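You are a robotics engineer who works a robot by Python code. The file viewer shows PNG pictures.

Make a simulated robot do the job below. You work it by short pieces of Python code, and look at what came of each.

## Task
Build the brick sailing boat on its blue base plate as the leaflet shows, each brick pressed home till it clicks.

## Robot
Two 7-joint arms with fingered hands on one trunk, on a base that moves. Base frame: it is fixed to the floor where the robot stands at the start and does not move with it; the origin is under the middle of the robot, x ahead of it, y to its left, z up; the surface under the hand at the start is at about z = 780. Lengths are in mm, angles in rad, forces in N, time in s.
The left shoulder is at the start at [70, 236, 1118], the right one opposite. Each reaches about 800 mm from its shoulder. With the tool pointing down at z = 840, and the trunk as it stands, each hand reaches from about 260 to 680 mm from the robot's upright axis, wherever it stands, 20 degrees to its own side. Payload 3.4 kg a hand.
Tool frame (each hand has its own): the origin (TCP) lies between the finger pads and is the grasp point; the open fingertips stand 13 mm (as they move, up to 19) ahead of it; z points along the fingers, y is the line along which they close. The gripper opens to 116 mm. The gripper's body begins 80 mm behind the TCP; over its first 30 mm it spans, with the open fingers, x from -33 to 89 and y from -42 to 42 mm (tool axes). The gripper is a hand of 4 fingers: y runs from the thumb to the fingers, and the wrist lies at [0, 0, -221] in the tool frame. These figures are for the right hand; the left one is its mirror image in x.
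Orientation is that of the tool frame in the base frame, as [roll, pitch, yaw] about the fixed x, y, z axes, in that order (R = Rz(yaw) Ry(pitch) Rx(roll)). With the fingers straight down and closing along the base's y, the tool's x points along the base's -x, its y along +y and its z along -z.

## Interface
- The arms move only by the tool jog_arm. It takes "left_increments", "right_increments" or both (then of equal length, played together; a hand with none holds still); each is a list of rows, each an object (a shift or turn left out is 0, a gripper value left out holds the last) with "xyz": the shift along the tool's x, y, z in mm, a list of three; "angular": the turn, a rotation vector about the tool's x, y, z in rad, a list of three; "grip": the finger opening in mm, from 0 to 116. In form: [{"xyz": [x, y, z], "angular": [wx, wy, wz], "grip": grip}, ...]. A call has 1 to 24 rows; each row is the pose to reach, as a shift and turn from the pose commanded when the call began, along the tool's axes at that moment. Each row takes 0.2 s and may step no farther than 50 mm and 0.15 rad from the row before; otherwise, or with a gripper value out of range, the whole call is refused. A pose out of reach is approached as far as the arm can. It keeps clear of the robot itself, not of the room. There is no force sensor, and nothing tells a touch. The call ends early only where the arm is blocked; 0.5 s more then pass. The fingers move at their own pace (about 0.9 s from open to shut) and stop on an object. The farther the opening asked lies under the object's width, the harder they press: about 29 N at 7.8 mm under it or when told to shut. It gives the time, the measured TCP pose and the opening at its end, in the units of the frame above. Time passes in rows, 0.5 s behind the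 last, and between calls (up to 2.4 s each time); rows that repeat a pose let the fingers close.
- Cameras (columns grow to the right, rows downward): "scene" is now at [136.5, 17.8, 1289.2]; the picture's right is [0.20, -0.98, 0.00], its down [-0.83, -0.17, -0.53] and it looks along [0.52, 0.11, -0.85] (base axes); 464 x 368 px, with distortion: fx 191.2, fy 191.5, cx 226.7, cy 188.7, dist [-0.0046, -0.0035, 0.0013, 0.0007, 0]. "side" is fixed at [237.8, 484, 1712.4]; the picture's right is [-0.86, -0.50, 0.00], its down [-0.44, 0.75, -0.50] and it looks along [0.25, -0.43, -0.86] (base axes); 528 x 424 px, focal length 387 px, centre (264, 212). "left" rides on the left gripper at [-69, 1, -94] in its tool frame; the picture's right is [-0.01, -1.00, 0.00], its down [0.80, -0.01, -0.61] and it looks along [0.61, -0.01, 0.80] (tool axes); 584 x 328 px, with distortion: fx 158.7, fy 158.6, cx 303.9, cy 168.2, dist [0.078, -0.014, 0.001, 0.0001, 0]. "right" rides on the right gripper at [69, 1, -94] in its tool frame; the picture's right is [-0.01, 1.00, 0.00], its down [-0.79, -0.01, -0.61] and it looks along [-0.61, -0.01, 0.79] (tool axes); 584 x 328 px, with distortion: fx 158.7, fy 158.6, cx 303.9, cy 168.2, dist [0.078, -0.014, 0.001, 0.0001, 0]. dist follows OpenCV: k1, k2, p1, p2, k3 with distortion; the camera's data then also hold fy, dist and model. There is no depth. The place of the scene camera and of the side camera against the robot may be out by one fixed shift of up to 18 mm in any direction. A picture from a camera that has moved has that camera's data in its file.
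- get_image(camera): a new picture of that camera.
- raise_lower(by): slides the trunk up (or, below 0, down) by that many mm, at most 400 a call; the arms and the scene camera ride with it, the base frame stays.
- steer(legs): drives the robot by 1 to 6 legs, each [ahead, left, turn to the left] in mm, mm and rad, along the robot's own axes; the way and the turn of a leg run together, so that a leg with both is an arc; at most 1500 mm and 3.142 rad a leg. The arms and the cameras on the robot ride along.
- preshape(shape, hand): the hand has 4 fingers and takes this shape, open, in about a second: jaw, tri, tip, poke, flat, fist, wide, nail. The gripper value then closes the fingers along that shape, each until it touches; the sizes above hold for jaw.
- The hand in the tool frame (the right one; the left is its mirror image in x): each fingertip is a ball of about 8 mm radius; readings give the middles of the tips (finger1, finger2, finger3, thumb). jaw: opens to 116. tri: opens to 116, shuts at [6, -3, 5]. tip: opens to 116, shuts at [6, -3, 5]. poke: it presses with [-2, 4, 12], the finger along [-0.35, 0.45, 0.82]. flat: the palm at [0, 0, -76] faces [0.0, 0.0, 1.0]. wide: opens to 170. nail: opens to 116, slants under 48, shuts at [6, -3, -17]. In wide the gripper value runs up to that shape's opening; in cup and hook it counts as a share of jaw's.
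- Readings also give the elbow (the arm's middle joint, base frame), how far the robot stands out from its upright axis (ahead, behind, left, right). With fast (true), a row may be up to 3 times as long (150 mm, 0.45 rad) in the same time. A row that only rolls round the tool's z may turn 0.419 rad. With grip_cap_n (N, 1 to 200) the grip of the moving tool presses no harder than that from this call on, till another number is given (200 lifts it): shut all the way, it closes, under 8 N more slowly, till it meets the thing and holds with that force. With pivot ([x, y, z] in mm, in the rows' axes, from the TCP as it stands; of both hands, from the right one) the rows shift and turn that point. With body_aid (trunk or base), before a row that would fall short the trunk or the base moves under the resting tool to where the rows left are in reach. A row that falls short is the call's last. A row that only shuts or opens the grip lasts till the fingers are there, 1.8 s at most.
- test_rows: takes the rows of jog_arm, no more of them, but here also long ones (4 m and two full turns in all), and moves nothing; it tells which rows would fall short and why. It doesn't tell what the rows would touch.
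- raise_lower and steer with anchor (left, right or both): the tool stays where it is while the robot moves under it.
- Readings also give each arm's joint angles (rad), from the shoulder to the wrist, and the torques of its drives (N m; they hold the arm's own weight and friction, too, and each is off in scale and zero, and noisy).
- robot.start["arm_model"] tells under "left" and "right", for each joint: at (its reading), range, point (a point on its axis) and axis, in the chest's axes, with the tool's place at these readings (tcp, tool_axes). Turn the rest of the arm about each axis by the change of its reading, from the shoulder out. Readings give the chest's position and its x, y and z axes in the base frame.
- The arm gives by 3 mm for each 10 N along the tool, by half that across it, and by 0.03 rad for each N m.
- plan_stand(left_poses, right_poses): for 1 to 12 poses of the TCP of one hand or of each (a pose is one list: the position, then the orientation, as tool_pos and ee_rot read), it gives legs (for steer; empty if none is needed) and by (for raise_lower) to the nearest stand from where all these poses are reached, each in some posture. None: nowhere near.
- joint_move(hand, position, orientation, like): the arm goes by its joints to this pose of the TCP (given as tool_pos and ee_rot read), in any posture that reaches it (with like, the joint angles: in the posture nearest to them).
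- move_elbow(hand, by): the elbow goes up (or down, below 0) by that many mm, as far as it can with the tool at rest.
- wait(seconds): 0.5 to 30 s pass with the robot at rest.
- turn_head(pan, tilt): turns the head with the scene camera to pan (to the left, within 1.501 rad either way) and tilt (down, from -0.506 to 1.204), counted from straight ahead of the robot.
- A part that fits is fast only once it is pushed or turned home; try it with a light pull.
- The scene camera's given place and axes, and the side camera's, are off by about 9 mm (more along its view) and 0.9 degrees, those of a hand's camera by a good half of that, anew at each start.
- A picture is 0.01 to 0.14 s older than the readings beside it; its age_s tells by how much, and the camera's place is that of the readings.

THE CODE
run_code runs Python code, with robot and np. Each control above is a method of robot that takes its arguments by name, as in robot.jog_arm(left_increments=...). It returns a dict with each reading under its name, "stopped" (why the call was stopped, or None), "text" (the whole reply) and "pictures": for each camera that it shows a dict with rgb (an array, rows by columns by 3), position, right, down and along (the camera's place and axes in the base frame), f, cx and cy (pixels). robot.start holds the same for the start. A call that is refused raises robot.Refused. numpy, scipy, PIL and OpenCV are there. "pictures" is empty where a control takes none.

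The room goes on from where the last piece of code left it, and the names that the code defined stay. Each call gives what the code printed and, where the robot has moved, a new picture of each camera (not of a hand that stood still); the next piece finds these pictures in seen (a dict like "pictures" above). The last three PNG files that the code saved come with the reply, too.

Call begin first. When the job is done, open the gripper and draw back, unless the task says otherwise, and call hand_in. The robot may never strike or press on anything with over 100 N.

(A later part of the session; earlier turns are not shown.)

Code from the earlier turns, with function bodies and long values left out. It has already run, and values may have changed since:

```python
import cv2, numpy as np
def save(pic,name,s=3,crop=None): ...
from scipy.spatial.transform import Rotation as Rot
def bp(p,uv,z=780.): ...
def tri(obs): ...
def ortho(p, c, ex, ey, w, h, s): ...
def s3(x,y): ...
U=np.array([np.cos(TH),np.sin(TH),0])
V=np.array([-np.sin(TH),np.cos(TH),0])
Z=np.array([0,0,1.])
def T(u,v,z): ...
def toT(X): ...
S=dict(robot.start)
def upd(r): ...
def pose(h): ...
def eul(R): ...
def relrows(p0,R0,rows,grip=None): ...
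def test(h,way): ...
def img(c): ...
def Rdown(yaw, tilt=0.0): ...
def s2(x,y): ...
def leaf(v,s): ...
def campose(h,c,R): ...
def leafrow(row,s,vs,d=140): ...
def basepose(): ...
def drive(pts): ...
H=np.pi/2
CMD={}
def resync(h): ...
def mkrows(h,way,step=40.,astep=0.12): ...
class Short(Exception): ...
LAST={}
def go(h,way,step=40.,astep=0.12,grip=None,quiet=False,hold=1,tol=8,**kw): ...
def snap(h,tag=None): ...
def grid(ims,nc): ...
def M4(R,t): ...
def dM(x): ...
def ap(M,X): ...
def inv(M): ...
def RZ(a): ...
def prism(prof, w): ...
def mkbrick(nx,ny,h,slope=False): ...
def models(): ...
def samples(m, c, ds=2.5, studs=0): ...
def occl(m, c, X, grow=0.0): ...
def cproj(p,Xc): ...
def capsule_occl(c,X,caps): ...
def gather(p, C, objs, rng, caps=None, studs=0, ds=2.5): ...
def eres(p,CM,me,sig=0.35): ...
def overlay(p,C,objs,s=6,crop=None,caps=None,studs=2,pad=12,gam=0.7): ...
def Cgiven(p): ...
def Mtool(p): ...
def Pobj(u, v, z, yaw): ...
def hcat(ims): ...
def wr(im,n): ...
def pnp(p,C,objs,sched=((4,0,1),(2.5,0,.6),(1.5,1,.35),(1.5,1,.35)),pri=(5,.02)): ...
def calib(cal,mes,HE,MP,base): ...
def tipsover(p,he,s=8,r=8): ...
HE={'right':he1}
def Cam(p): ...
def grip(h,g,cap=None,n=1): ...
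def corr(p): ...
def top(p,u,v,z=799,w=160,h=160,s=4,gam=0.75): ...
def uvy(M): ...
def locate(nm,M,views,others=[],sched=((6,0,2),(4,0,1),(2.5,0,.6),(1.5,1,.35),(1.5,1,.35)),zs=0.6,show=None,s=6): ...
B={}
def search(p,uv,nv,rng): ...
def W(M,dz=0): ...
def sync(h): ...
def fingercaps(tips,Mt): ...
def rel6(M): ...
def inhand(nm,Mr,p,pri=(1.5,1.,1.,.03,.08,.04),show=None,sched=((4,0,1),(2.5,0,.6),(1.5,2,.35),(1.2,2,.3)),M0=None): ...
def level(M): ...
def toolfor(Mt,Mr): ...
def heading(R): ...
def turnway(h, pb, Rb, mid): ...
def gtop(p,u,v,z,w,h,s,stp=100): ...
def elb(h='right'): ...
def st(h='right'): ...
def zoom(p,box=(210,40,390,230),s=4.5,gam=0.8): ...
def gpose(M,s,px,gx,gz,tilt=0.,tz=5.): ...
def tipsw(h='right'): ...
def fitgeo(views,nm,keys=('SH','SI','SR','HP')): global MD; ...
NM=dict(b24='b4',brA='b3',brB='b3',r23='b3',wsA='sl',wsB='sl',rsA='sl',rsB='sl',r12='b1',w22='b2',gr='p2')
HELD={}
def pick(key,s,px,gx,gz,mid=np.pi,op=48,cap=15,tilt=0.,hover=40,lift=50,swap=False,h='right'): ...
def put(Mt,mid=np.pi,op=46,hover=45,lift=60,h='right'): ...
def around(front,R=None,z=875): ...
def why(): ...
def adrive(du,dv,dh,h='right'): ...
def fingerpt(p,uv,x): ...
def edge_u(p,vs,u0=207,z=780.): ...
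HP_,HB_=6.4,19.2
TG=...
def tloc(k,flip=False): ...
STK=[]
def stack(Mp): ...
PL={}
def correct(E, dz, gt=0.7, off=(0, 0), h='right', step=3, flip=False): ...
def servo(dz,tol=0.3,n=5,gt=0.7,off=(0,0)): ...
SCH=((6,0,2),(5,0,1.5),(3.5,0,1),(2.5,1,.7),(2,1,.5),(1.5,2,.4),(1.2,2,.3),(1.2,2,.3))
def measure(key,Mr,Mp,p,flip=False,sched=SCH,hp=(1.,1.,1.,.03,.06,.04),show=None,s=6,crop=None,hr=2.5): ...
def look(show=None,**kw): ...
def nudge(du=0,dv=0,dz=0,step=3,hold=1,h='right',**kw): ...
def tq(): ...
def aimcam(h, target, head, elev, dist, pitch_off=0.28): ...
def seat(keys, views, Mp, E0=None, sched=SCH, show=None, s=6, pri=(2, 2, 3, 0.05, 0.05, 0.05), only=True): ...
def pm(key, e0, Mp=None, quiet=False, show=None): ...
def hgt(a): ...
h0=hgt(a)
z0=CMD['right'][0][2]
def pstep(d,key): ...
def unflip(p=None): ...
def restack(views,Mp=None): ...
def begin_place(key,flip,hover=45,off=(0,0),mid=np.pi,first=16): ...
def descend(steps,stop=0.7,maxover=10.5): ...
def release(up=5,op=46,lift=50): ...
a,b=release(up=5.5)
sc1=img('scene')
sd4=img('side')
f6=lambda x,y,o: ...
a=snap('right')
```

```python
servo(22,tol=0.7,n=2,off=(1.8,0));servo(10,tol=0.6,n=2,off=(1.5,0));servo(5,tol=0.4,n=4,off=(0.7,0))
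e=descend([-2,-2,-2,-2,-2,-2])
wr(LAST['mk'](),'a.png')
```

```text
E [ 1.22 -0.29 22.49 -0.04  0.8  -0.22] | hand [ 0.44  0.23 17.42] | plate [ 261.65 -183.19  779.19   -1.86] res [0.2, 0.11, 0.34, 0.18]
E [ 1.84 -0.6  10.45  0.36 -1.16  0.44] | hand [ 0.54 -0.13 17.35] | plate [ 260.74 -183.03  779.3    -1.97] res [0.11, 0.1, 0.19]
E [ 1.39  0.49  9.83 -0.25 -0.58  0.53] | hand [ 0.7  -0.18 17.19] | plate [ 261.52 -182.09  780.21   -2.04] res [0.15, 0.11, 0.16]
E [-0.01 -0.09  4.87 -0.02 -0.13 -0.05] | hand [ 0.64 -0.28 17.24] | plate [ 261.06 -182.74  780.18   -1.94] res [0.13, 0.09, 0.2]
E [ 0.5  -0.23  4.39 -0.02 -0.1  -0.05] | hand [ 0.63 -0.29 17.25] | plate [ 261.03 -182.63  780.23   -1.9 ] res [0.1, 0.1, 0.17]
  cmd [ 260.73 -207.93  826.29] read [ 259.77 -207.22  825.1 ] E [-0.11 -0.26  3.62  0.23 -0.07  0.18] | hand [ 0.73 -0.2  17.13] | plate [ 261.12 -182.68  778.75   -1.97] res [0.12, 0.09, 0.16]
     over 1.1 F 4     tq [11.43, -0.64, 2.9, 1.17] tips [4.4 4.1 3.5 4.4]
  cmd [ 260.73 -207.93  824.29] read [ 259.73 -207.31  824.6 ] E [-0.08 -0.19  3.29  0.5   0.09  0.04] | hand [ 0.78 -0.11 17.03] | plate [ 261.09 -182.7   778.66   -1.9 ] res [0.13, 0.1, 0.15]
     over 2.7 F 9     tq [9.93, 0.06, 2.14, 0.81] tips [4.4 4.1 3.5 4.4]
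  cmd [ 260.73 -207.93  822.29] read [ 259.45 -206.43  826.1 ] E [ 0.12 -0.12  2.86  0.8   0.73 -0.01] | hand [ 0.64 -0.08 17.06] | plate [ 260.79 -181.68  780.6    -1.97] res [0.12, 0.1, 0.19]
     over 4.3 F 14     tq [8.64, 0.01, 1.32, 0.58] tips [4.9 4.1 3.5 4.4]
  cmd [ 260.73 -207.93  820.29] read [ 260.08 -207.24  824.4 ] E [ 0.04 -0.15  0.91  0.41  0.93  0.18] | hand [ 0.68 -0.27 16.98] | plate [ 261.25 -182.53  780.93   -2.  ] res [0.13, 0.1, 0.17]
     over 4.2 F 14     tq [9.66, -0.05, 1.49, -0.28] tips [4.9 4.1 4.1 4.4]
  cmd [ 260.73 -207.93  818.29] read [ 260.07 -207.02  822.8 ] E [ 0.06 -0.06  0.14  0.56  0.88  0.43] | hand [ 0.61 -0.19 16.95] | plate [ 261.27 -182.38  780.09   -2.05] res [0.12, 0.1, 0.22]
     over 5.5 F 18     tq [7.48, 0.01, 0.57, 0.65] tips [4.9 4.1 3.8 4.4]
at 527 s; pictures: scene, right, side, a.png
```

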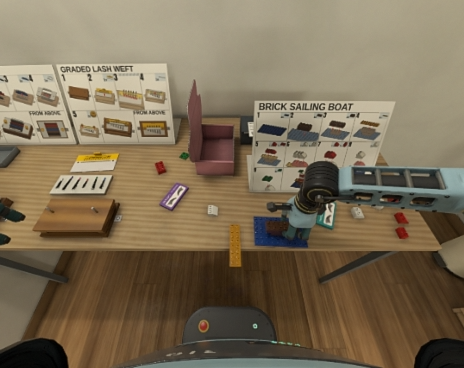

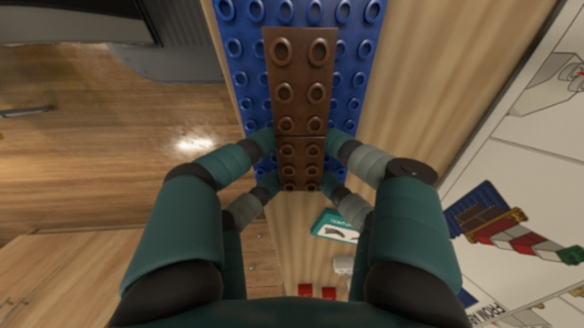

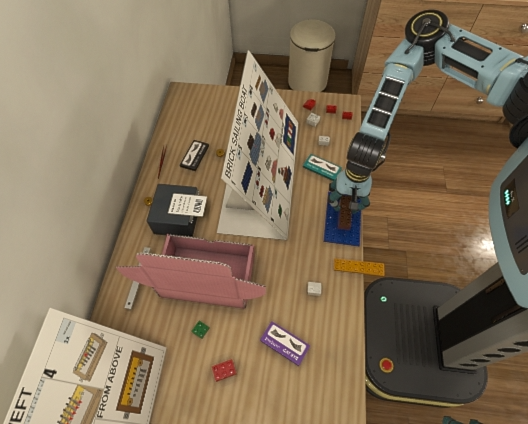

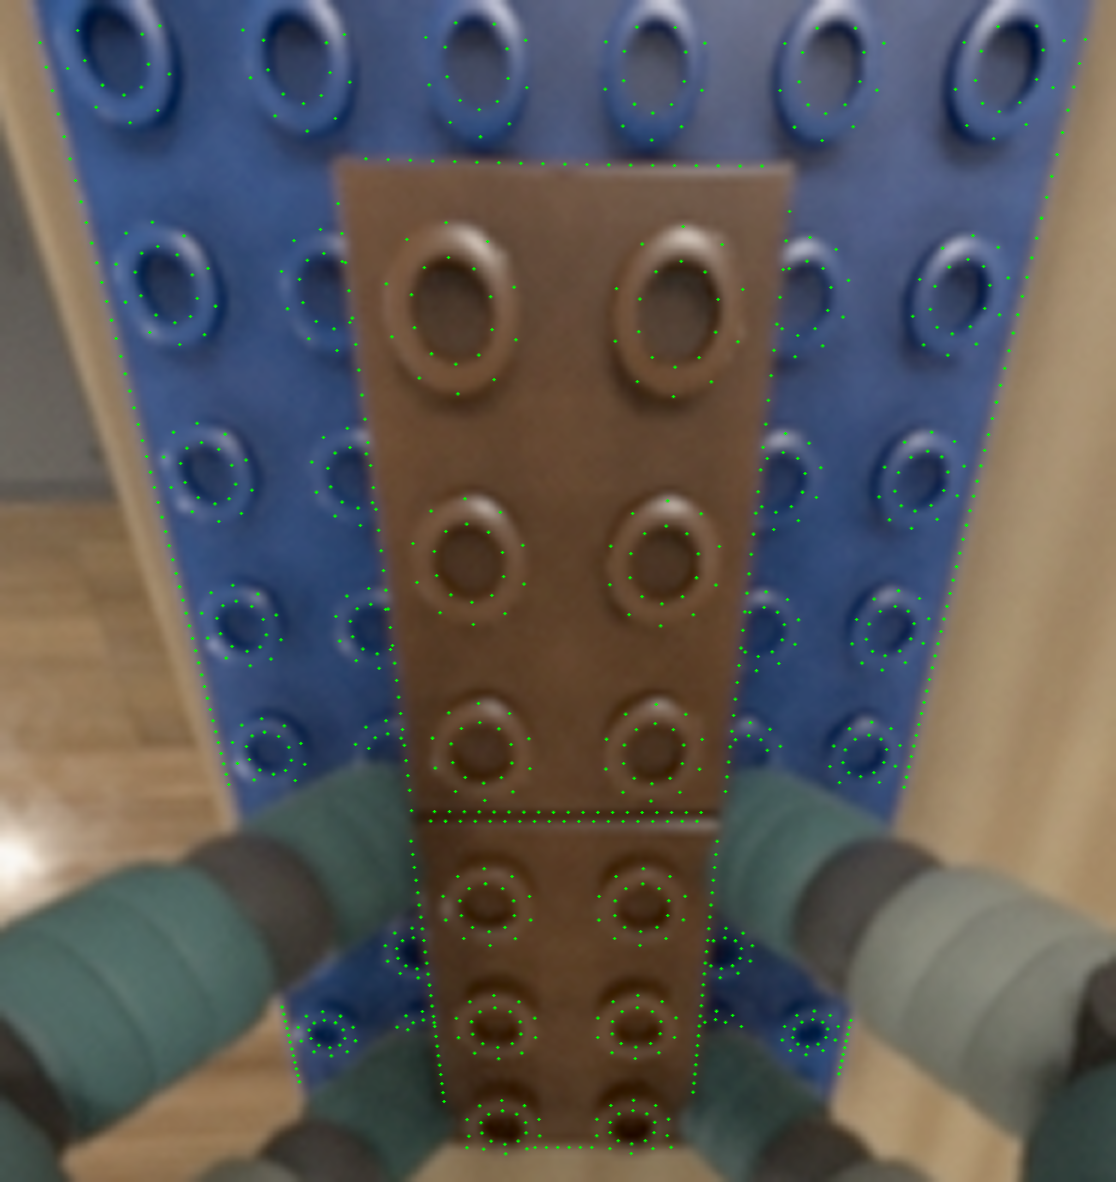

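```python
nudge(dz=-2,step=2);look();tq()
a,b=release(up=7.5,lift=40)
STK.append('brB')
def toppress(xc,ztop,F,keys,px=0,s=-1,check=True):
    # shut tips on the studs' tops; xc: plate x under tool x=px; ztop: height of the brick's top face over the plate's bottom
    global h0,z0
    if S['right_opening']>3: grip('right',0,cap=30);upd(robot.wait(seconds=0.5))
    Gp=gpose(PL['Mp'],s,px,xc,ztop+4.1+9.3,tz=4.6)
    go('right',[W(Gp,9)],step=12,quiet=True)
    for i in range(3):
        a=snap('right');h=hgt(a);want=(inv(PL['Mp'])@Gp)[:3,3]+[0,0,5.5];d=want-h
        if i and np.hypot(d[0],d[1])<0.7: break
        go('right',[(CMD['right'][0]+PL['Mp'][:3,:3]@d,None)],step=4,quiet=True)
    a=snap('right');h0=hgt(a);z0=CMD['right'][0][2];print('start',h0,'want',want);tq()
    over=0;n=0
    while over<F*0.3-0.7 and n<12:
        d=min(5 if n<2 else 3,F*0.3-over+0.3);n+=1
        nudge(dz=-d,step=1.7);a=snap('right');h=hgt(a);over=h[2]-h0[2]+z0-CMD['right'][0][2]
        print('h',h,'over',round(over,1),'F',round(over/0.3),end='');tq()
    LAST['pp']=a
    nudge(dz=over+4,step=3);print();nudge(dz=25,step=12);print()
toppress(0,44.8,42,['brA','brB'])
grip('right',46);t1=snap('right')
seat(['brA','brB'],[t1],PL['Mp'],pri=(.2,1,3,.03,.03,.03),show='a.png')
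go('right',[(T(262,-200,900),None),(T(250,-400,930),Rdown(np.pi))]);st()
```

```text
cmd [ 260.73 -207.93  816.29] read [ 260.07 -207.02  822.5 ] E [ 0.41 -0.06 -0.07  0.33  0.07  0.3 ] | hand [ 0.25 -0.21 16.82] | plate [ 261.2  -182.39  780.14   -1.97] res [0.13, 0.09, 0.22]
     tq [5.88, 0.2, -0.73, -0.03] tips [4.9 4.1 3.8 4.4]
  cmd [ 260.73 -207.93  823.79] read [ 260.04 -207.33  823.2 ] 
grip 46.8 [[19.2, 31.3, 4.3], [-18.5, 31.0, 3.8], [-19.8, -31.0, 4.0], [19.6, -31.0, 4.3]]
  cmd [ 260.73 -207.93  837.79] read [ 259.43 -208.27  836.6 ] 
  cmd [ 260.73 -207.93  863.79] read [ 259.45 -209.47  862.3 ] 
grip 0.1 [[19.5, 9.7, 5.2], [-19.1, 7.2, 5.9], [-18.4, -6.1, 5.4], [19.7, -4.0, 4.0]]
start [-0.34 -0.1  68.41] want [ 0.   0.  68.3]
     tq [12.54, -0.59, 3.52, 0.56] tips [3.6 5.3 6.  3.6]
  cmd [ 263.05 -183.5   843.99] read [ 260.72 -184.45  843.4 ] h [-0.61 -0.05 63.82] over 0.4 F 1     tq [12.61, -0.09, 3.32, 1.16] tips [3.6 5.3 6.  3.6]
  cmd [ 263.05 -183.5   838.99] read [ 261.24 -184.24  842.5 ] h [-0.17  0.37 62.62] over 4.2 F 14     tq [8.51, -0.6, 0.69, 0.04] tips [3.6 4.6 4.2 2.9]
  cmd [ 263.05 -183.5   835.99] read [ 261.19 -184.11  842.4 ] h [-0.52  0.39 62.61] over 7.2 F 24     tq [5.45, -0.77, -0.93, -0.13] tips [3.8 4.6 4.2 3.1]
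  cmd [ 263.05 -183.5   832.99] read [ 261.27 -183.92  842.2 ] h [-0.61  0.43 62.33] over 9.9 F 33     tq [2.9, 0.09, -2.69, -1.07] tips [3.8 4.6 4.2 3.6]
  cmd [ 263.05 -183.5   830.  ] read [ 261.27 -183.92  842.1 ] h [-0.63  0.42 62.32] over 12.9 F 43     tq [0.6, -0.32, -3.69, -1.55] tips [3.8 4.6 4.4 3.6]
  cmd [ 263.05 -183.5   846.9 ] read [ 262.78 -184.46  846.7 ] 
  cmd [ 263.05 -183.5   871.9 ] read [ 261.35 -182.22  871.  ] 
grip 45.3 [[18.6, 30.6, 5.6], [-18.5, 30.2, 5.5], [-19.2, -29.8, 3.8], [19.4, -31.3, 4.7]]
seat brA [ 0.14  0.01 -0.78  0.55  0.47  0.13]
seat brB [-0.04 -0.29 -0.03  0.01 -0.29  0.07]
  res [[0.14, 0.28, 0.1]]
  plate [ 261.45 -182.22  779.79   -2.35]
right at [ 249.62 -399.91  929.9 ] err [-0.38  0.09 -0.1 ] mrad [ 7. -6. -2.] open 45.7
tcp [ 249.62 -399.91  929.9 ] elbow [ -25.57 -544.14 1171.6 ] q [1.604, 1.588, -1.663, 2.154, -1.604, 1.511, -0.998] chest z 1170.4
at 548 s; pictures: scene, right, side, a.png
```

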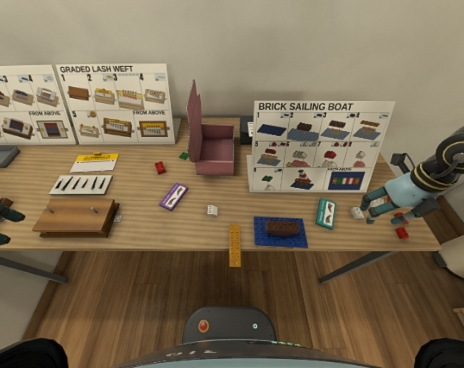

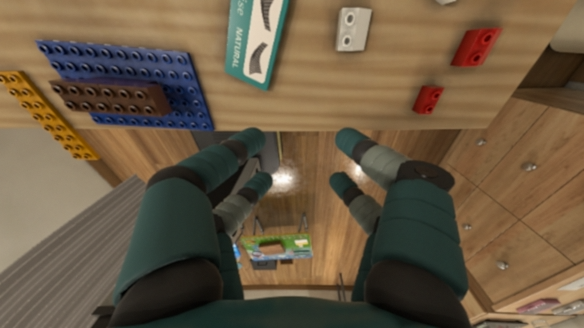

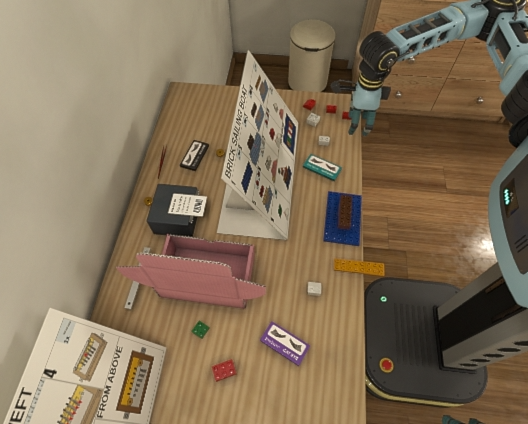

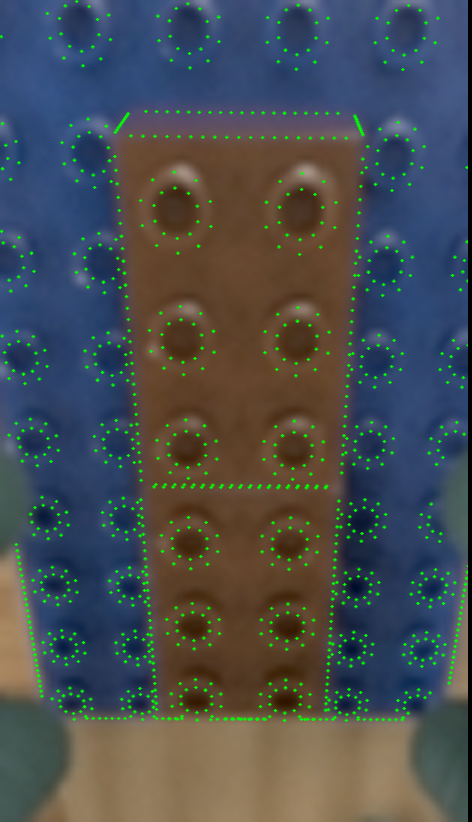

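```python
st('left')
def lpose(head,elev,dist,zc,xc=0,po=0.28):
    d=(U*np.cos(head)+V*np.sin(head))*np.cos(elev)-Z*np.sin(elev)
    R=Rdown(head,H-elev-po)@RZ(np.pi)
    return campose('left',ap(PL['Mp'],[xc,0,zc])-d*dist,R),R
w=lpose(-0.8,0.3,170,30);print(toT(w[0]))
wayL=[(T(220,250,1000),Rdown(H)),(T(220,150,950),Rdown(np.pi-0.8,-0.2)),(T(200,-40,920),Rdown(np.pi-0.8,-0.7)),w]
print(test('left',wayL))
wayL2=[(T(220,250,1000),Rdown(-H)),(T(220,150,950),Rdown(np.pi-0.8,-0.2)),(T(200,-40,920),Rdown(np.pi-0.8,-0.7)),w]
print(test('left',wayL2))
```

```text
tcp [ 135.37  380.22 1089.2 ] elbow [-127.62  469.03 1179.9 ] q [1.599, 1.927, -1.056, 2.283, 1.939, -1.977, 2.002] chest z 1170.4
[ 229.89 -148.72  866.51]
left hand would fall short: row 1, 2, 3, 4 (row 1: joint 2, 7 at its end (1 is at the shoulder); short by 54.0 mm and 0.454 rad; another posture of the arm reaches the last pose; with body_aid the robot looks for a place from which the rows are in reach)
left fingertips at the last pose, as now bent (base frame): [[240.0, -103.0, 848.0], [259.0, -111.0, 879.0], [310.0, 11.0, 880.0], [290.0, 19.0, 848.0]]
left hand would fall short: row 2, 3, 4 (row 2: joint 2, 7 at its end (1 is at the shoulder); short by 43.0 mm and 1.449 rad; another posture of the arm reaches the last pose; with body_aid the robot looks for a place from which the rows are in reach)
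left fingertips at the last pose, as now bent (base frame): [[240.0, -103.0, 848.0], [259.0, -111.0, 879.0], [310.0, 11.0, 880.0], [290.0, 19.0, 848.0]]
at 548 s; pictures: scene, side
```

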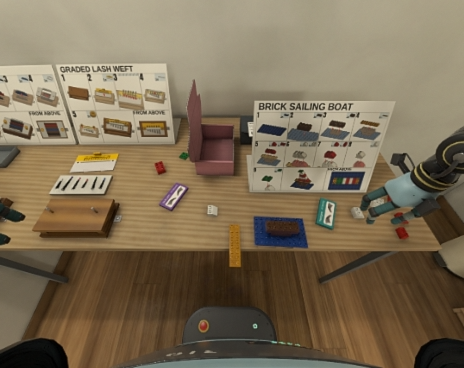

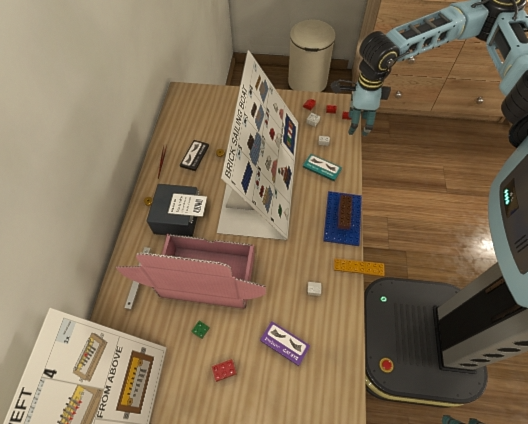

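```python
sync('left');grip('left',60)
r=upd(robot.joint_move(hand='left',position=T(220,-60,1010).tolist(),orientation=eul(w[1])));resync('left');st('left')
print(test('left',[(w[0]+40*Z,w[1]),w]))
go('left',[(w[0]+40*Z,w[1]),w],step=25);st('left')
l1=snap('left');HE['left']=inv(Mtool(l1))@Cgiven(l1);print(HE['left'])
def upright(p,box,s=6): return zoom(p,box,s)[::-1,::-1].copy()
wr(upright(l1,(190,10,420,170)),'a.png')
```

```text
grip 59.5 [[-19.0, 38.1, 5.2], [18.9, 38.2, 4.7], [18.8, -37.8, 5.5], [-18.7, -38.3, 3.9]]
Traceback (most recent call last):
  File "code83", line 3, in <module>
    r=upd(robot.joint_move(hand='left',position=T(220,-60,1010).tolist(),orientation=eul(w[1])));resync('left');st('left')
          ~~~~~~~~~~~~~~~~^^^^^^^^^^^^^^^^^^^^^^^^^^^^^^^^^^^^^^^^^^^^^^^^^^^^^^^^^^^^^^^^^^^^^
Refused: it found no way there; nothing moved
at 551 s; pictures: scene, left, side
```

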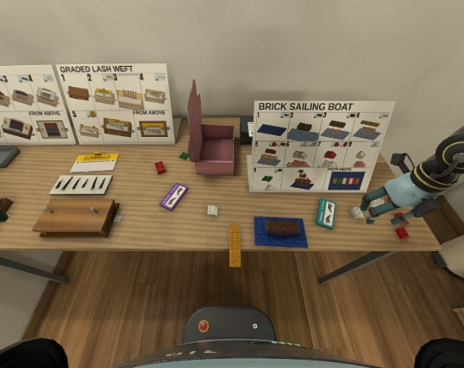

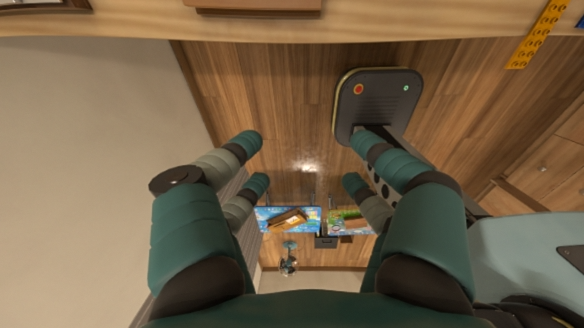

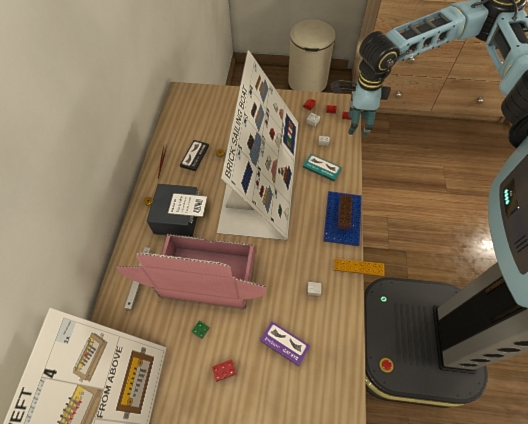

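```python
go('left',[(T(230,250,1020),Rdown(-2.2))]);st('left')
wayL=[(T(230,130,960),Rdown(np.pi-0.5,-0.3)),(T(225,-60,930),w[1]),w]
txt=test('left',wayL);print(txt)
if 'every row' in txt:
    go('left',wayL,step=30);st('left')
    l1=snap('left');HE['left']=inv(Mtool(l1))@Cgiven(l1);print(HE['left'])
    def upright(p,box,s=6): return zoom(p,box,s)[::-1,::-1].copy()
    wr(upright(l1,(190,10,420,170)),'a.png')
```

```text
left at [ 230.29  251.4  1019.  ] err [ 0.29  1.4  -1.  ] mrad [4. 4. 4.] open 59.4
tcp [ 230.29  251.4  1019.  ] elbow [  28.56  468.12 1170.  ] q [1.346, 1.365, -1.089, 2.285, 1.709, -1.803, 0.295] chest z 1173.5
left hand would fall short: row 1, 2, 3 (row 1: joint 4 at its end (1 is at the shoulder); short by 27.0 mm and 0.279 rad; another posture of the arm reaches the last pose; with body_aid the robot looks for a place from which the rows are in reach)
left fingertips at the last pose, as now bent (base frame): [[250.0, -80.0, 850.0], [269.0, -88.0, 882.0], [298.0, -18.0, 882.0], [279.0, -9.0, 851.0]]
at 557 s; pictures: scene, left, side
```

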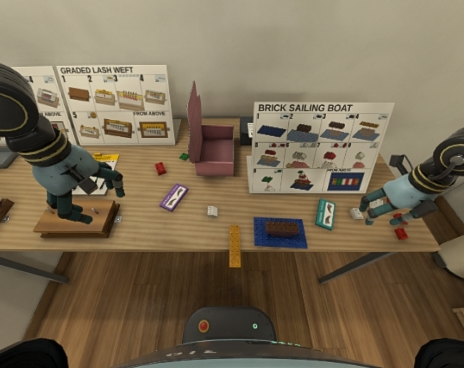

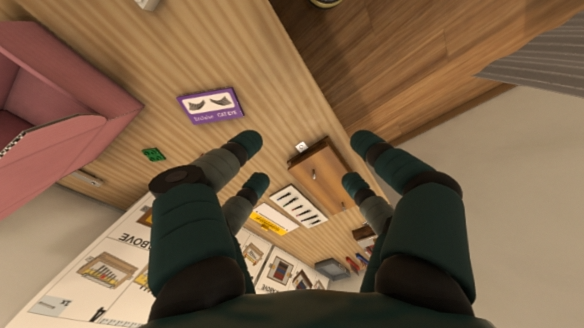

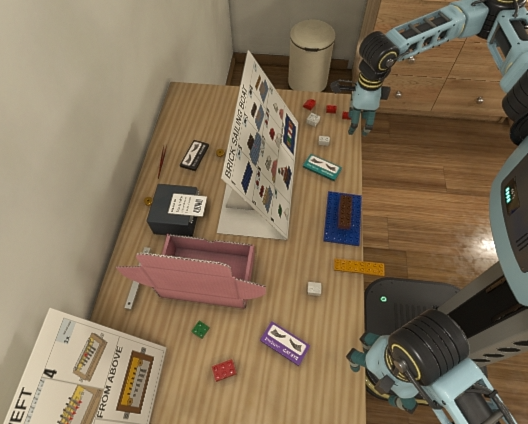

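```python
def upright(p,box,s=6): return zoom(p,box,s)[::-1,::-1].copy()
wayL=[(T(270,60,940),Rdown(np.pi-0.5,-0.2)),(T(260,-120,910),w[1]),w]
txt=test('left',wayL);print(txt)
if 'every row' in txt:
    go('left',wayL,step=30);st('left')
    l1=snap('left');HE['left']=inv(Mtool(l1))@Cgiven(l1);print(HE['left'])
    wr(upright(l1,(190,10,420,170)),'a.png')
```

```text
every row is in reach
left fingertips at the last pose, as now bent (base frame): [[250.0, -80.0, 850.0], [269.0, -88.0, 882.0], [298.0, -18.0, 882.0], [279.0, -9.0, 851.0]]
left at [ 231.14 -146.85  866.8 ] err [1.25 1.86 0.29] mrad [ 1. -2.  1.] open 59.4
tcp [ 231.14 -146.85  866.8 ] elbow [ 148.35  286.42 1004.4 ] q [0.902, 0.407, -1.74, 2.162, -0.089, -1.11, -0.344] chest z 1173.2
[[ -0.01   0.8    0.61 -67.64]
 [ -1.    -0.01  -0.01   1.01]
 [ -0.    -0.61   0.8  -95.28]
 [  0.     0.     0.     1.  ]]
at 563 s; pictures: scene, left, side, a.png
```

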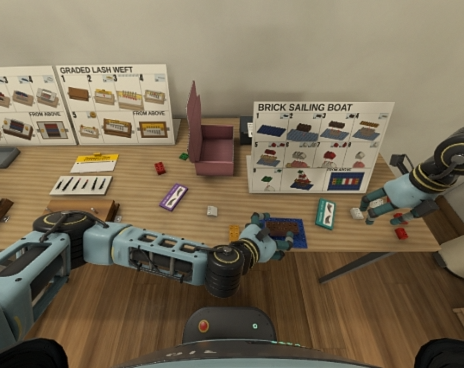

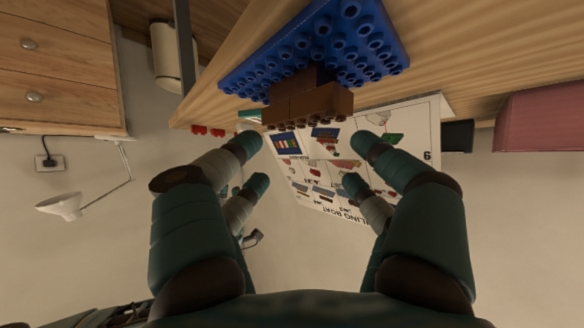

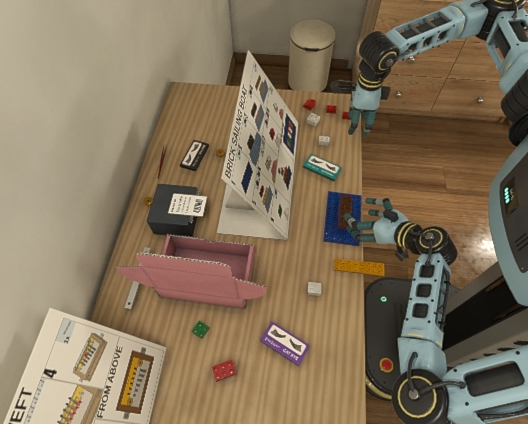

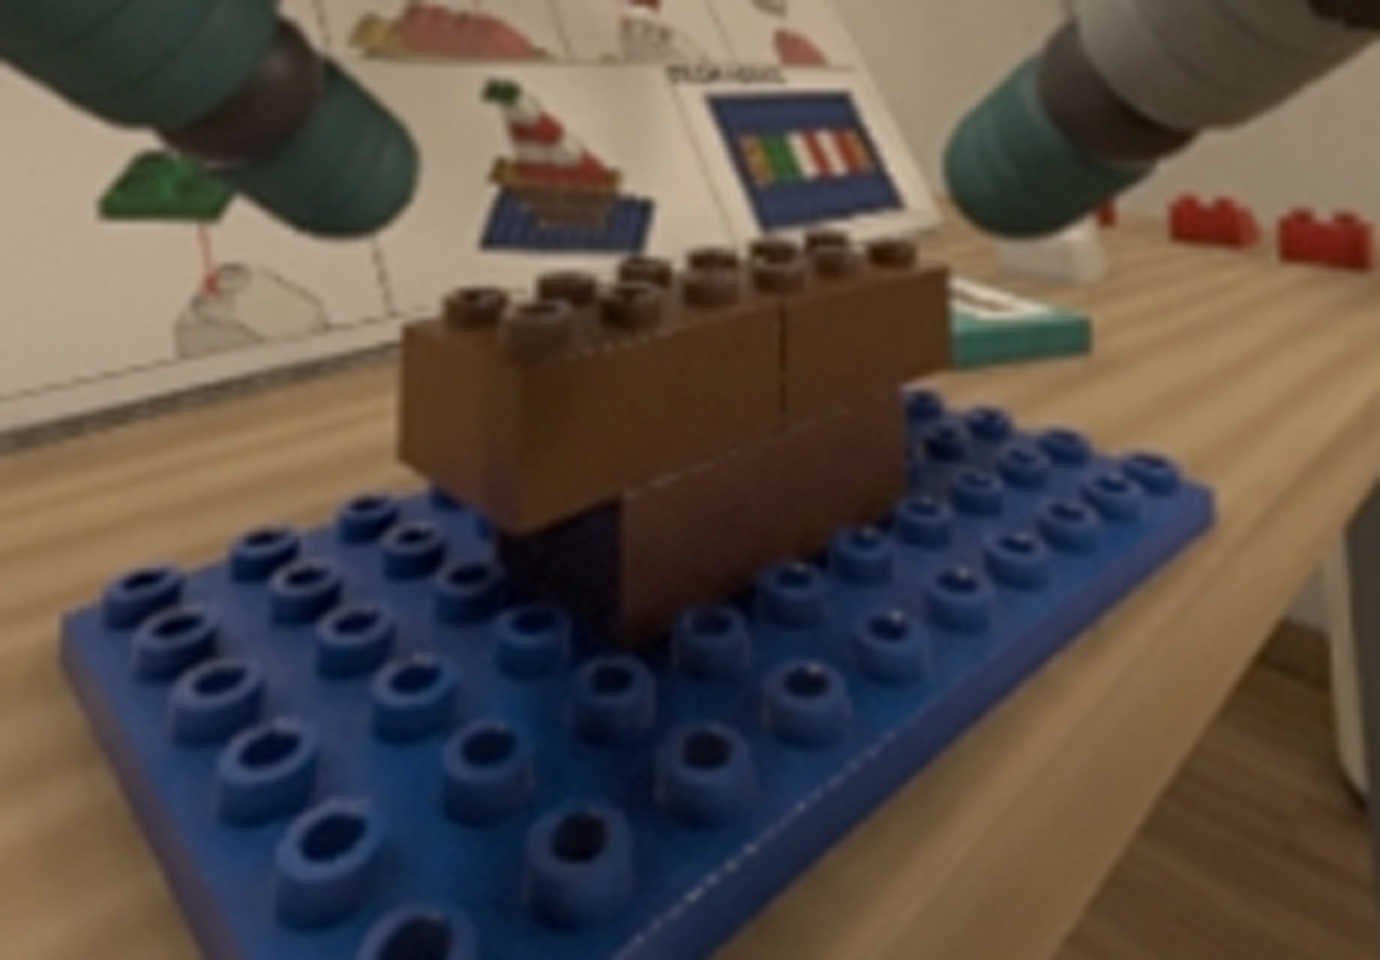

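```python
calL=[l1]
for wv in [(T(250,-140,890),Rdown(H+0.3,-0.5)),(T(262,-150,885),Rdown(H,0)),(T(262,-150,880),Rdown(H+0.6,0)),(T(262,-150,880),Rdown(H-0.5,0)),(T(262,-120,900),Rdown(H,0.2))]:
    txt=test('left',[wv])
    if 'every row' not in txt: print(txt[:150]);continue
    go('left',[wv],step=25);calL.append(snap('left'))
st('left')
Cs=[]
for p in calL:
    C,me=pnp(p,Cam(p),[(n,M,1) for n,M in stack(PL['Mp'])],sched=((10,0,4),(8,0,3),(7,0,2))+SCH,pri=(8,.02));Cs.append(C)
    print(rel6(inv(Cam(p))@C),[round(float(np.median(np.abs(m['d'][m['K']<100]))),2) for m in me if m and (m['K']<100).any()])
wr(hcat([overlay(p,C,[(n,M,1) for n,M in stack(PL['Mp'])],3,caps=fingercaps(p['tips'],Mtool(p))) for p,C in list(zip(calL,Cs))[:4]]),'a.png')
```

```text
left at [ 252.17 -139.66  890.3 ] err [2.17 0.34 0.3 ] mrad [-0. -3.  3.] open 59.4
left at [ 263.91 -148.06  884.5 ] err [ 1.91  1.94 -0.5 ] mrad [ 5. -3.  5.] open 59.4
left at [ 264.51 -148.43  879.4 ] err [ 2.51  1.57 -0.6 ] mrad [ 2. -2.  5.] open 59.4
left at [ 264.47 -149.28  879.2 ] err [ 2.47  0.72 -0.8 ] mrad [5. 1. 2.] open 59.4
left at [ 264.28 -117.76  898.6 ] err [ 2.28  2.24 -1.4 ] mrad [3. 3. 4.] open 59.4
tcp [ 264.28 -117.76  898.6 ] elbow [ 212.88  136.68 1170.6 ] q [1.574, -0.154, -1.744, 1.36, 1.597, -1.6, -1.634] chest z 1172.2
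[-4.53 -4.39  0.55 -0.53  0.66  1.1 ] [0.13, 0.39, 0.52, 0.69]
[-2.18 -4.34 -2.39 -0.31  0.39  0.17] [0.13, 0.3, 0.3, 0.22]
[-0.75 -4.15 -0.84 -0.41  0.09 -0.08] [0.18, 0.21, 0.14]
[  3.21 -12.83   7.02  -1.83  -0.2    0.35] [0.28, 0.61, 0.45, 0.42]
[-3.07 -4.02 -0.3  -0.21  0.29 -0.07] [0.25, 0.68, 0.21, 0.21]
[-1.35 -3.28 -1.29 -0.28  0.   -0.06] [0.22, 0.22, 0.24]
at 572 s; pictures: scene, left, side, a.png
```

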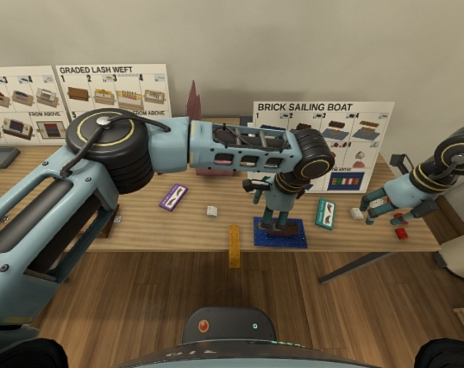

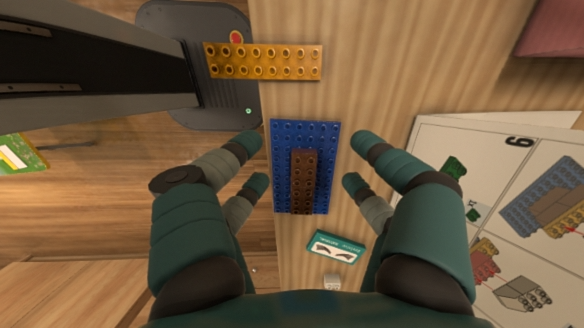

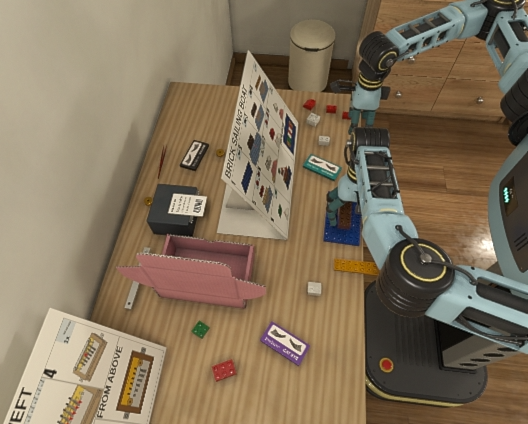

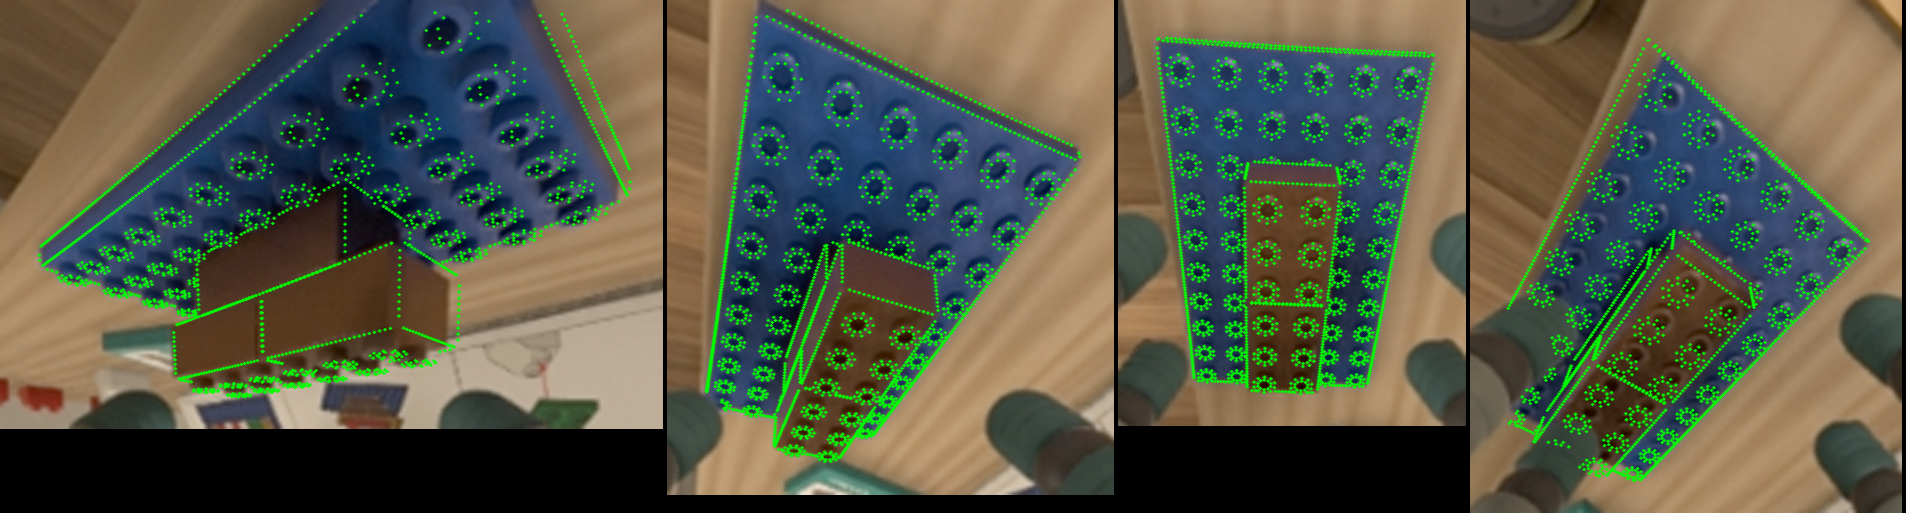

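```python
def v6(M): return np.r_[M[:3,3],Rot.from_matrix(M[:3,:3]).as_rotvec()]
d=np.mean([v6(inv(Cam(calL[i]))@Cs[i]) for i in (1,2,5)],0);HE['left']=HE['left']@dM(d)
for it in range(2):
    Cs=[];ds=[]
    for p in calL:
        C,me=pnp(p,Cam(p),[(n,M,1) for n,M in stack(PL['Mp'])],sched=SCH[1:],pri=(3,.01));Cs.append(C);ds.append(v6(inv(Cam(p))@C))
        if it: print(rel6(inv(Cam(p))@C),[round(float(np.median(np.abs(m['d'][m['K']<100]))),2) for m in me if m and (m['K']<100).any()])
    HE['left']=HE['left']@dM(np.median(ds,0))
print(HE['left'][:3,3])
wr(tipsover(calL[2],HE['left'],6,7.5),'a.png')
E=seat(['b24','brA','brB'],calL[:3],PL['Mp'],pri=(.5,.5,3,.02,.02,.02),sched=SCH[1:],show='b.png',s=4)
go('left',[(T(270,60,960),Rdown(np.pi-0.5,-0.1)),(T(230,260,1020),Rdown(np.pi)),(T(170,380,1060),None)]);st('left')
```

```text
[-0.3   0.55 -0.52 -0.15  0.24  0.72] [0.12, 0.41, 0.28, 0.48]
[-0.52 -0.54 -1.01 -0.01  0.13  0.2 ] [0.12, 0.31, 0.3, 0.24]
[ 0.9  -0.38  0.55 -0.12 -0.17 -0.05] [0.18, 0.21, 0.14]
[ 0.61  0.23 -0.1   0.22 -0.03  0.03] [0.1, 0.24, 0.26, 0.13]
[-1.42 -0.23  1.08  0.09  0.03 -0.04] [0.25, 0.68, 0.24, 0.21]
[ 0.31  0.51  0.1   0.01 -0.25 -0.03] [0.22, 0.23, 0.24]
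[-71.48   2.69 -94.09]
seat b24 [0.08 0.22 0.23 1.2  0.95 0.12]
seat brA [ 0.21 -0.11  0.03 -0.36  0.21 -0.08]
seat brB [ 0.15 -0.18  0.17 -0.32  0.61  0.05]
  res [[0.25, 0.24, 0.36, 0.11], [0.17, 0.22, 0.18, 0.12], [0.2, 0.15, 0.18]]
  plate [ 260.99 -181.92  780.37   -1.89]
left at [ 171.19  380.53 1058.9 ] err [ 1.19  0.53 -1.1 ] mrad [ 2. -3. -1.] open 59.4
tcp [ 171.19  380.53 1058.9 ] elbow [ -97.43  476.   1164.1 ] q [1.848, 1.829, -1.403, 2.243, 1.796, -1.95, -1.124] chest z 1166.8
at 577 s; pictures: scene, left, side, a.png, b.png
```

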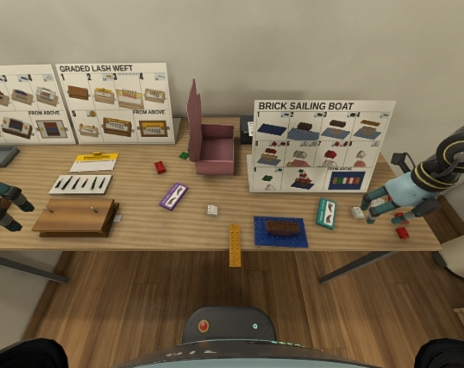

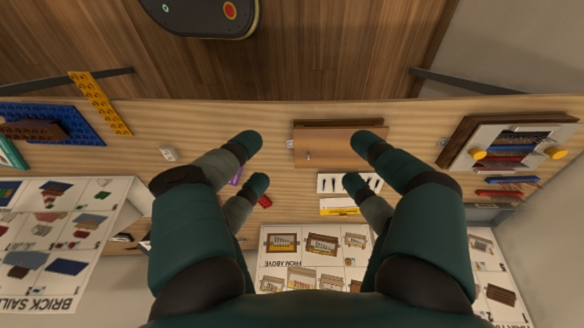

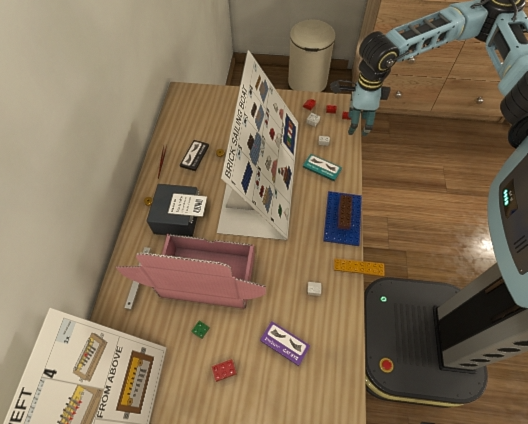

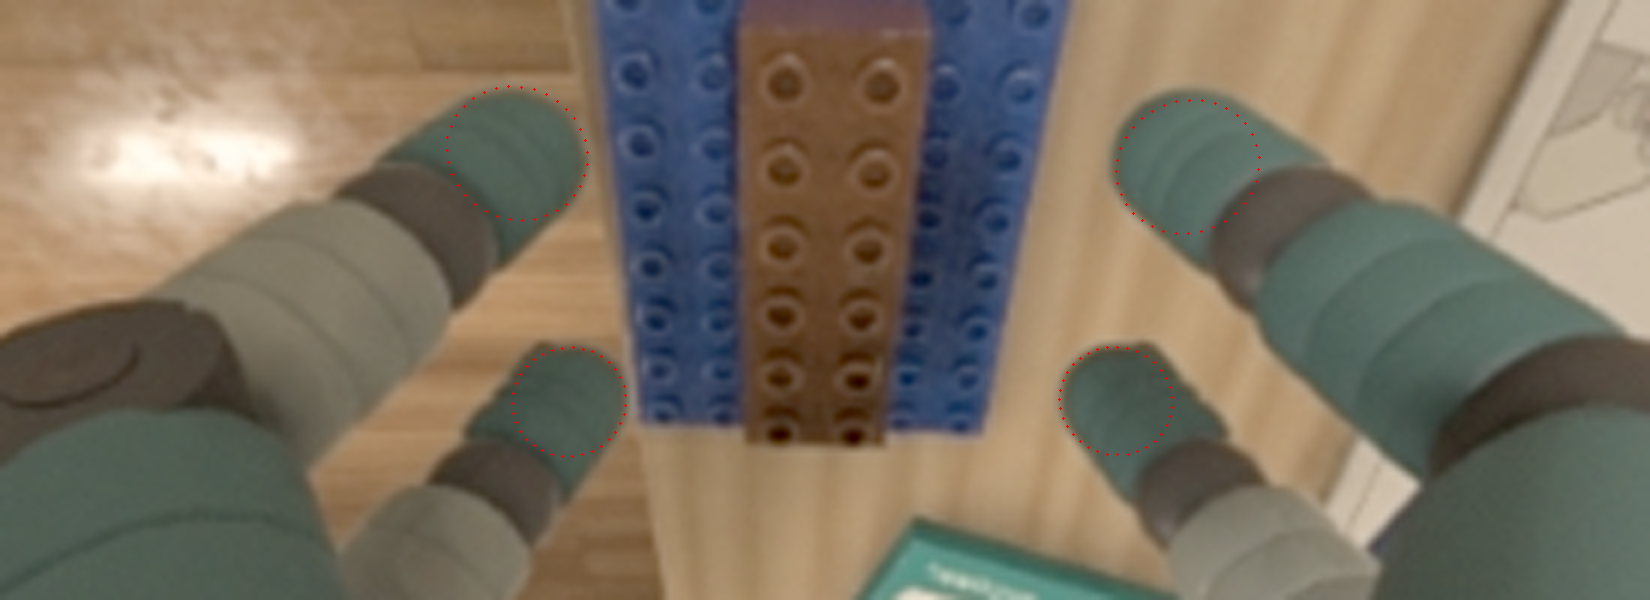

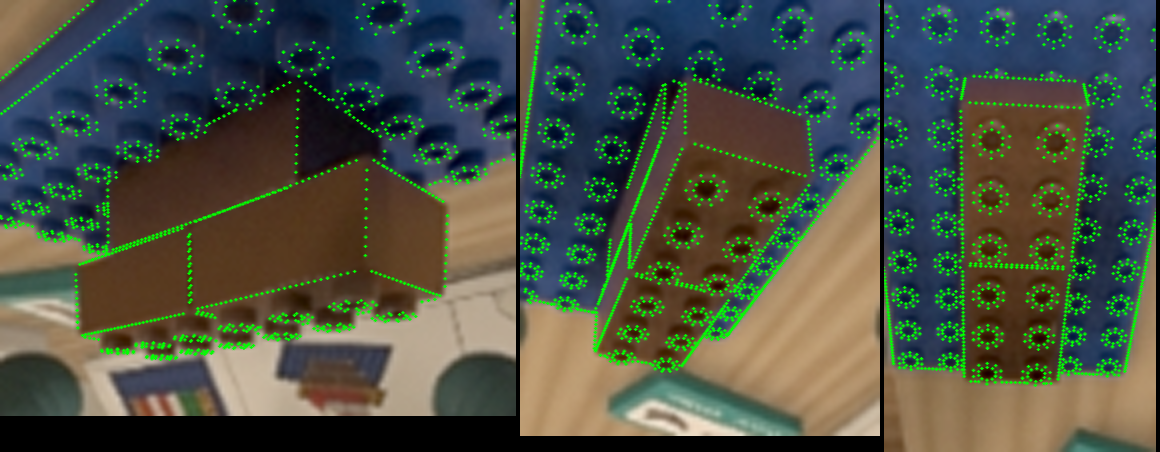

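```python
print(TG); print(NM.keys() if hasattr(NM,'keys') else NM); print({k:uvy(v) for k,v in B.items()})
st('right'); st('left')
```

```text
{'b24': (0, 6.4), 'brA': (-24, 25.6), 'brB': (24, 25.6), 'r23': (-8, 51.2), 'rsA': (32, 51.2), 'w22': (-16, 70.39999999999999), 'wsB': (16, 70.39999999999999), 'r12': (-24, 89.6), 'rsB': (0, 89.6), 'wsA': (-16, 108.8), 'gr': (-32, 127.99999999999999), 'or': (0, 44.8)}
dict_keys(['b24', 'brA', 'brB', 'r23', 'wsA', 'wsB', 'rsA', 'rsB', 'r12', 'w22', 'gr', 'or'])
{'wsB': array([329.29,  29.77, 779.61,   0.28]), 'brB': array([401.32, -36.63, 779.91,  -6.66]), 'brA': array([252.  , 117.57, 780.23,  96.7 ]), 'or': array([219.86, -41.96, 779.81,  90.09]), 'b24': array([ 248.81, -481.3 ,  779.76,   -0.21]), 'wsA': array([ 326.21, -455.07,  780.06,    0.12]), 'r12': array([ 256.14, -563.8 ,  780.29,  179.65]), 'rsA': array([ 307.49, -594.69,  780.15,    0.21])}
tcp [ 248.02 -400.85  929.8 ] elbow [ -24.78 -542.31 1165.4 ] q [1.682, 1.588, -1.737, 2.154, -1.604, 1.517, -0.998] chest z 1166.8
tcp [ 171.19  380.53 1058.9 ] elbow [ -97.43  476.   1164.1 ] q [1.848, 1.829, -1.403, 2.243, 1.796, -1.95, -1.124] chest z 1166.8
at 577 s; pictures: none, as the robot has not moved
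```

```python
print(HP_,HB_,SCH,basepose())
```

```text
6.4 19.2 ((6, 0, 2), (5, 0, 1.5), (3.5, 0, 1), (2.5, 1, 0.7), (2, 1, 0.5), (1.5, 2, 0.4), (1.2, 2, 0.3), (1.2, 2, 0.3)) (np.float64(-124.86314974499751), np.float64(-35.688707398255936), 0.004999999999999949)
at 577 s; pictures: none, as the robot has not moved
```

```python
resync('right')
Gp=gpose(B['or'],1,19,-22.5,3.0)
go('right',[(T(200,-300,930),None),(W(Gp,0)[0]*[1,1,0]+[0,0,900],Gp[:3,:3]),W(Gp,40)],grip=46)
a=snap('right');B['or']=locate('p8',B['or'],[a],zs=0.4,show='c.png')
print(edge_u(a,[-100,-85,-70,-15,0,15]));st()
```

```text
right at [180.95 -40.58 825.  ] err [ 2.59  1.44 -2.81] mrad [-6. -0. -2.] open 45.7
p8 [219.68 -40.86 779.68  90.15] med res [0.11] dv [-0.  -0.   0.3]
[208.2 208.2 207.8 207.6 207.4 207.2]
tcp [180.95 -40.58 825.  ] elbow [ 211.12 -336.94 1121.  ] q [1.401, 0.354, -1.854, 2.065, -1.878, 1.358, 0.202] chest z 1173.1
at 581 s; pictures: scene, right, side, c.png
```

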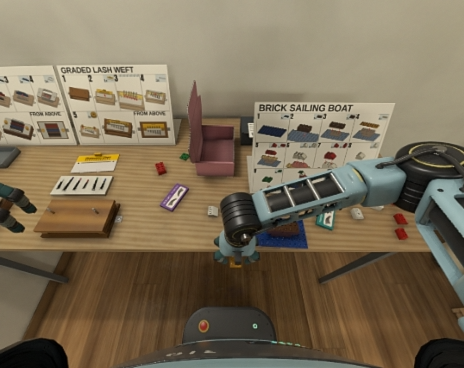

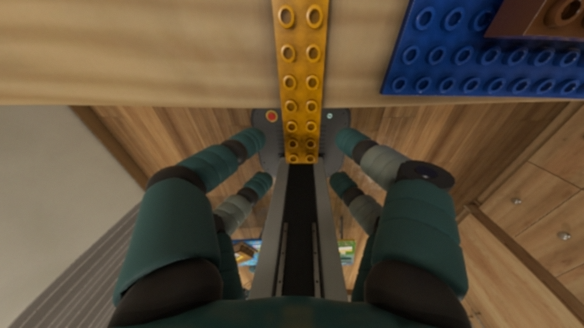

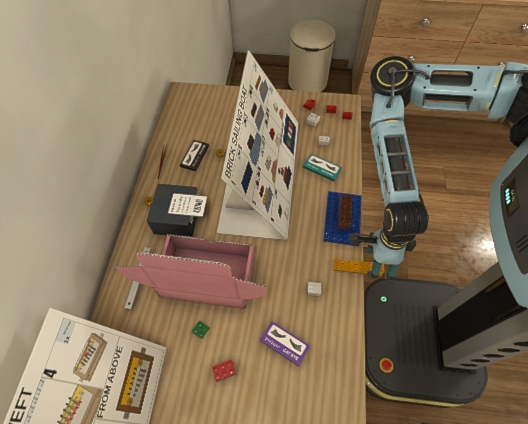

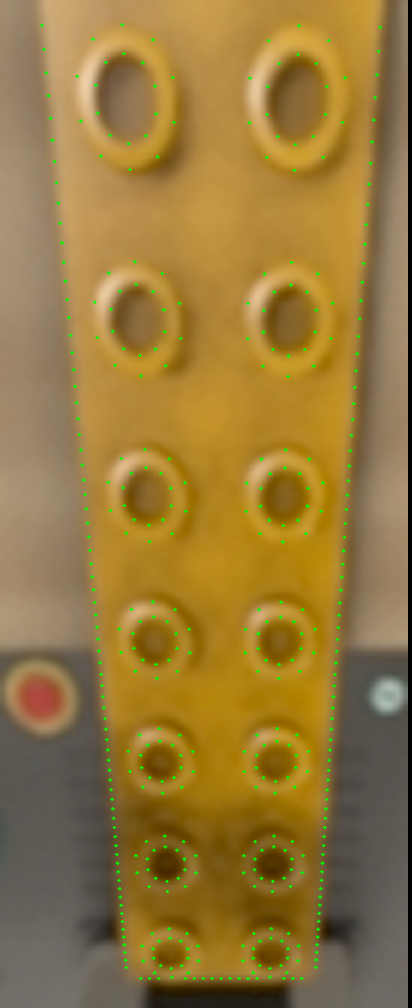

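```python
Gp=gpose(B['or'],1,19,-22.5,3.2)
sync('right');go('right',[W(Gp,20)],step=10);sync('right');go('right',[W(Gp,8)],step=5);sync('right');go('right',[W(Gp,0)],step=4)
b=snap('right');Mr=inhand('p8',inv(Mtool(b))@B['or'],b);print(S['right_fingertips']);tq()
wr(zoom(b,(200,40,400,240),4),'b.png')
```

```text
right at [177.53 -42.71 809.6 ] err [-0.64 -1.74  1.72] mrad [2. 3. 3.] open 45.7
right at [177.26 -39.54 794.1 ] err [-0.92  1.42 -1.78] mrad [ 1. -3.  0.] open 45.7
right at [179.45 -41.79 788.8 ] err [ 1.27 -0.82  0.92] mrad [-1. -3. -3.] open 45.7
inhand [39.87  0.18  9.53] change [-0.33 -1.12 -0.29] [-0.25  0.59 -0.06] res 0.11
[[18.6, 30.6, 5.6], [-18.7, 31.0, 4.8], [-19.1, -30.6, 3.3], [19.4, -31.3, 4.7]]
     tq [12.42, -0.57, 3.14, 2.07] tips [5.6 4.8 3.3 4.7]
at 584 s; pictures: scene, right, side, b.png
```

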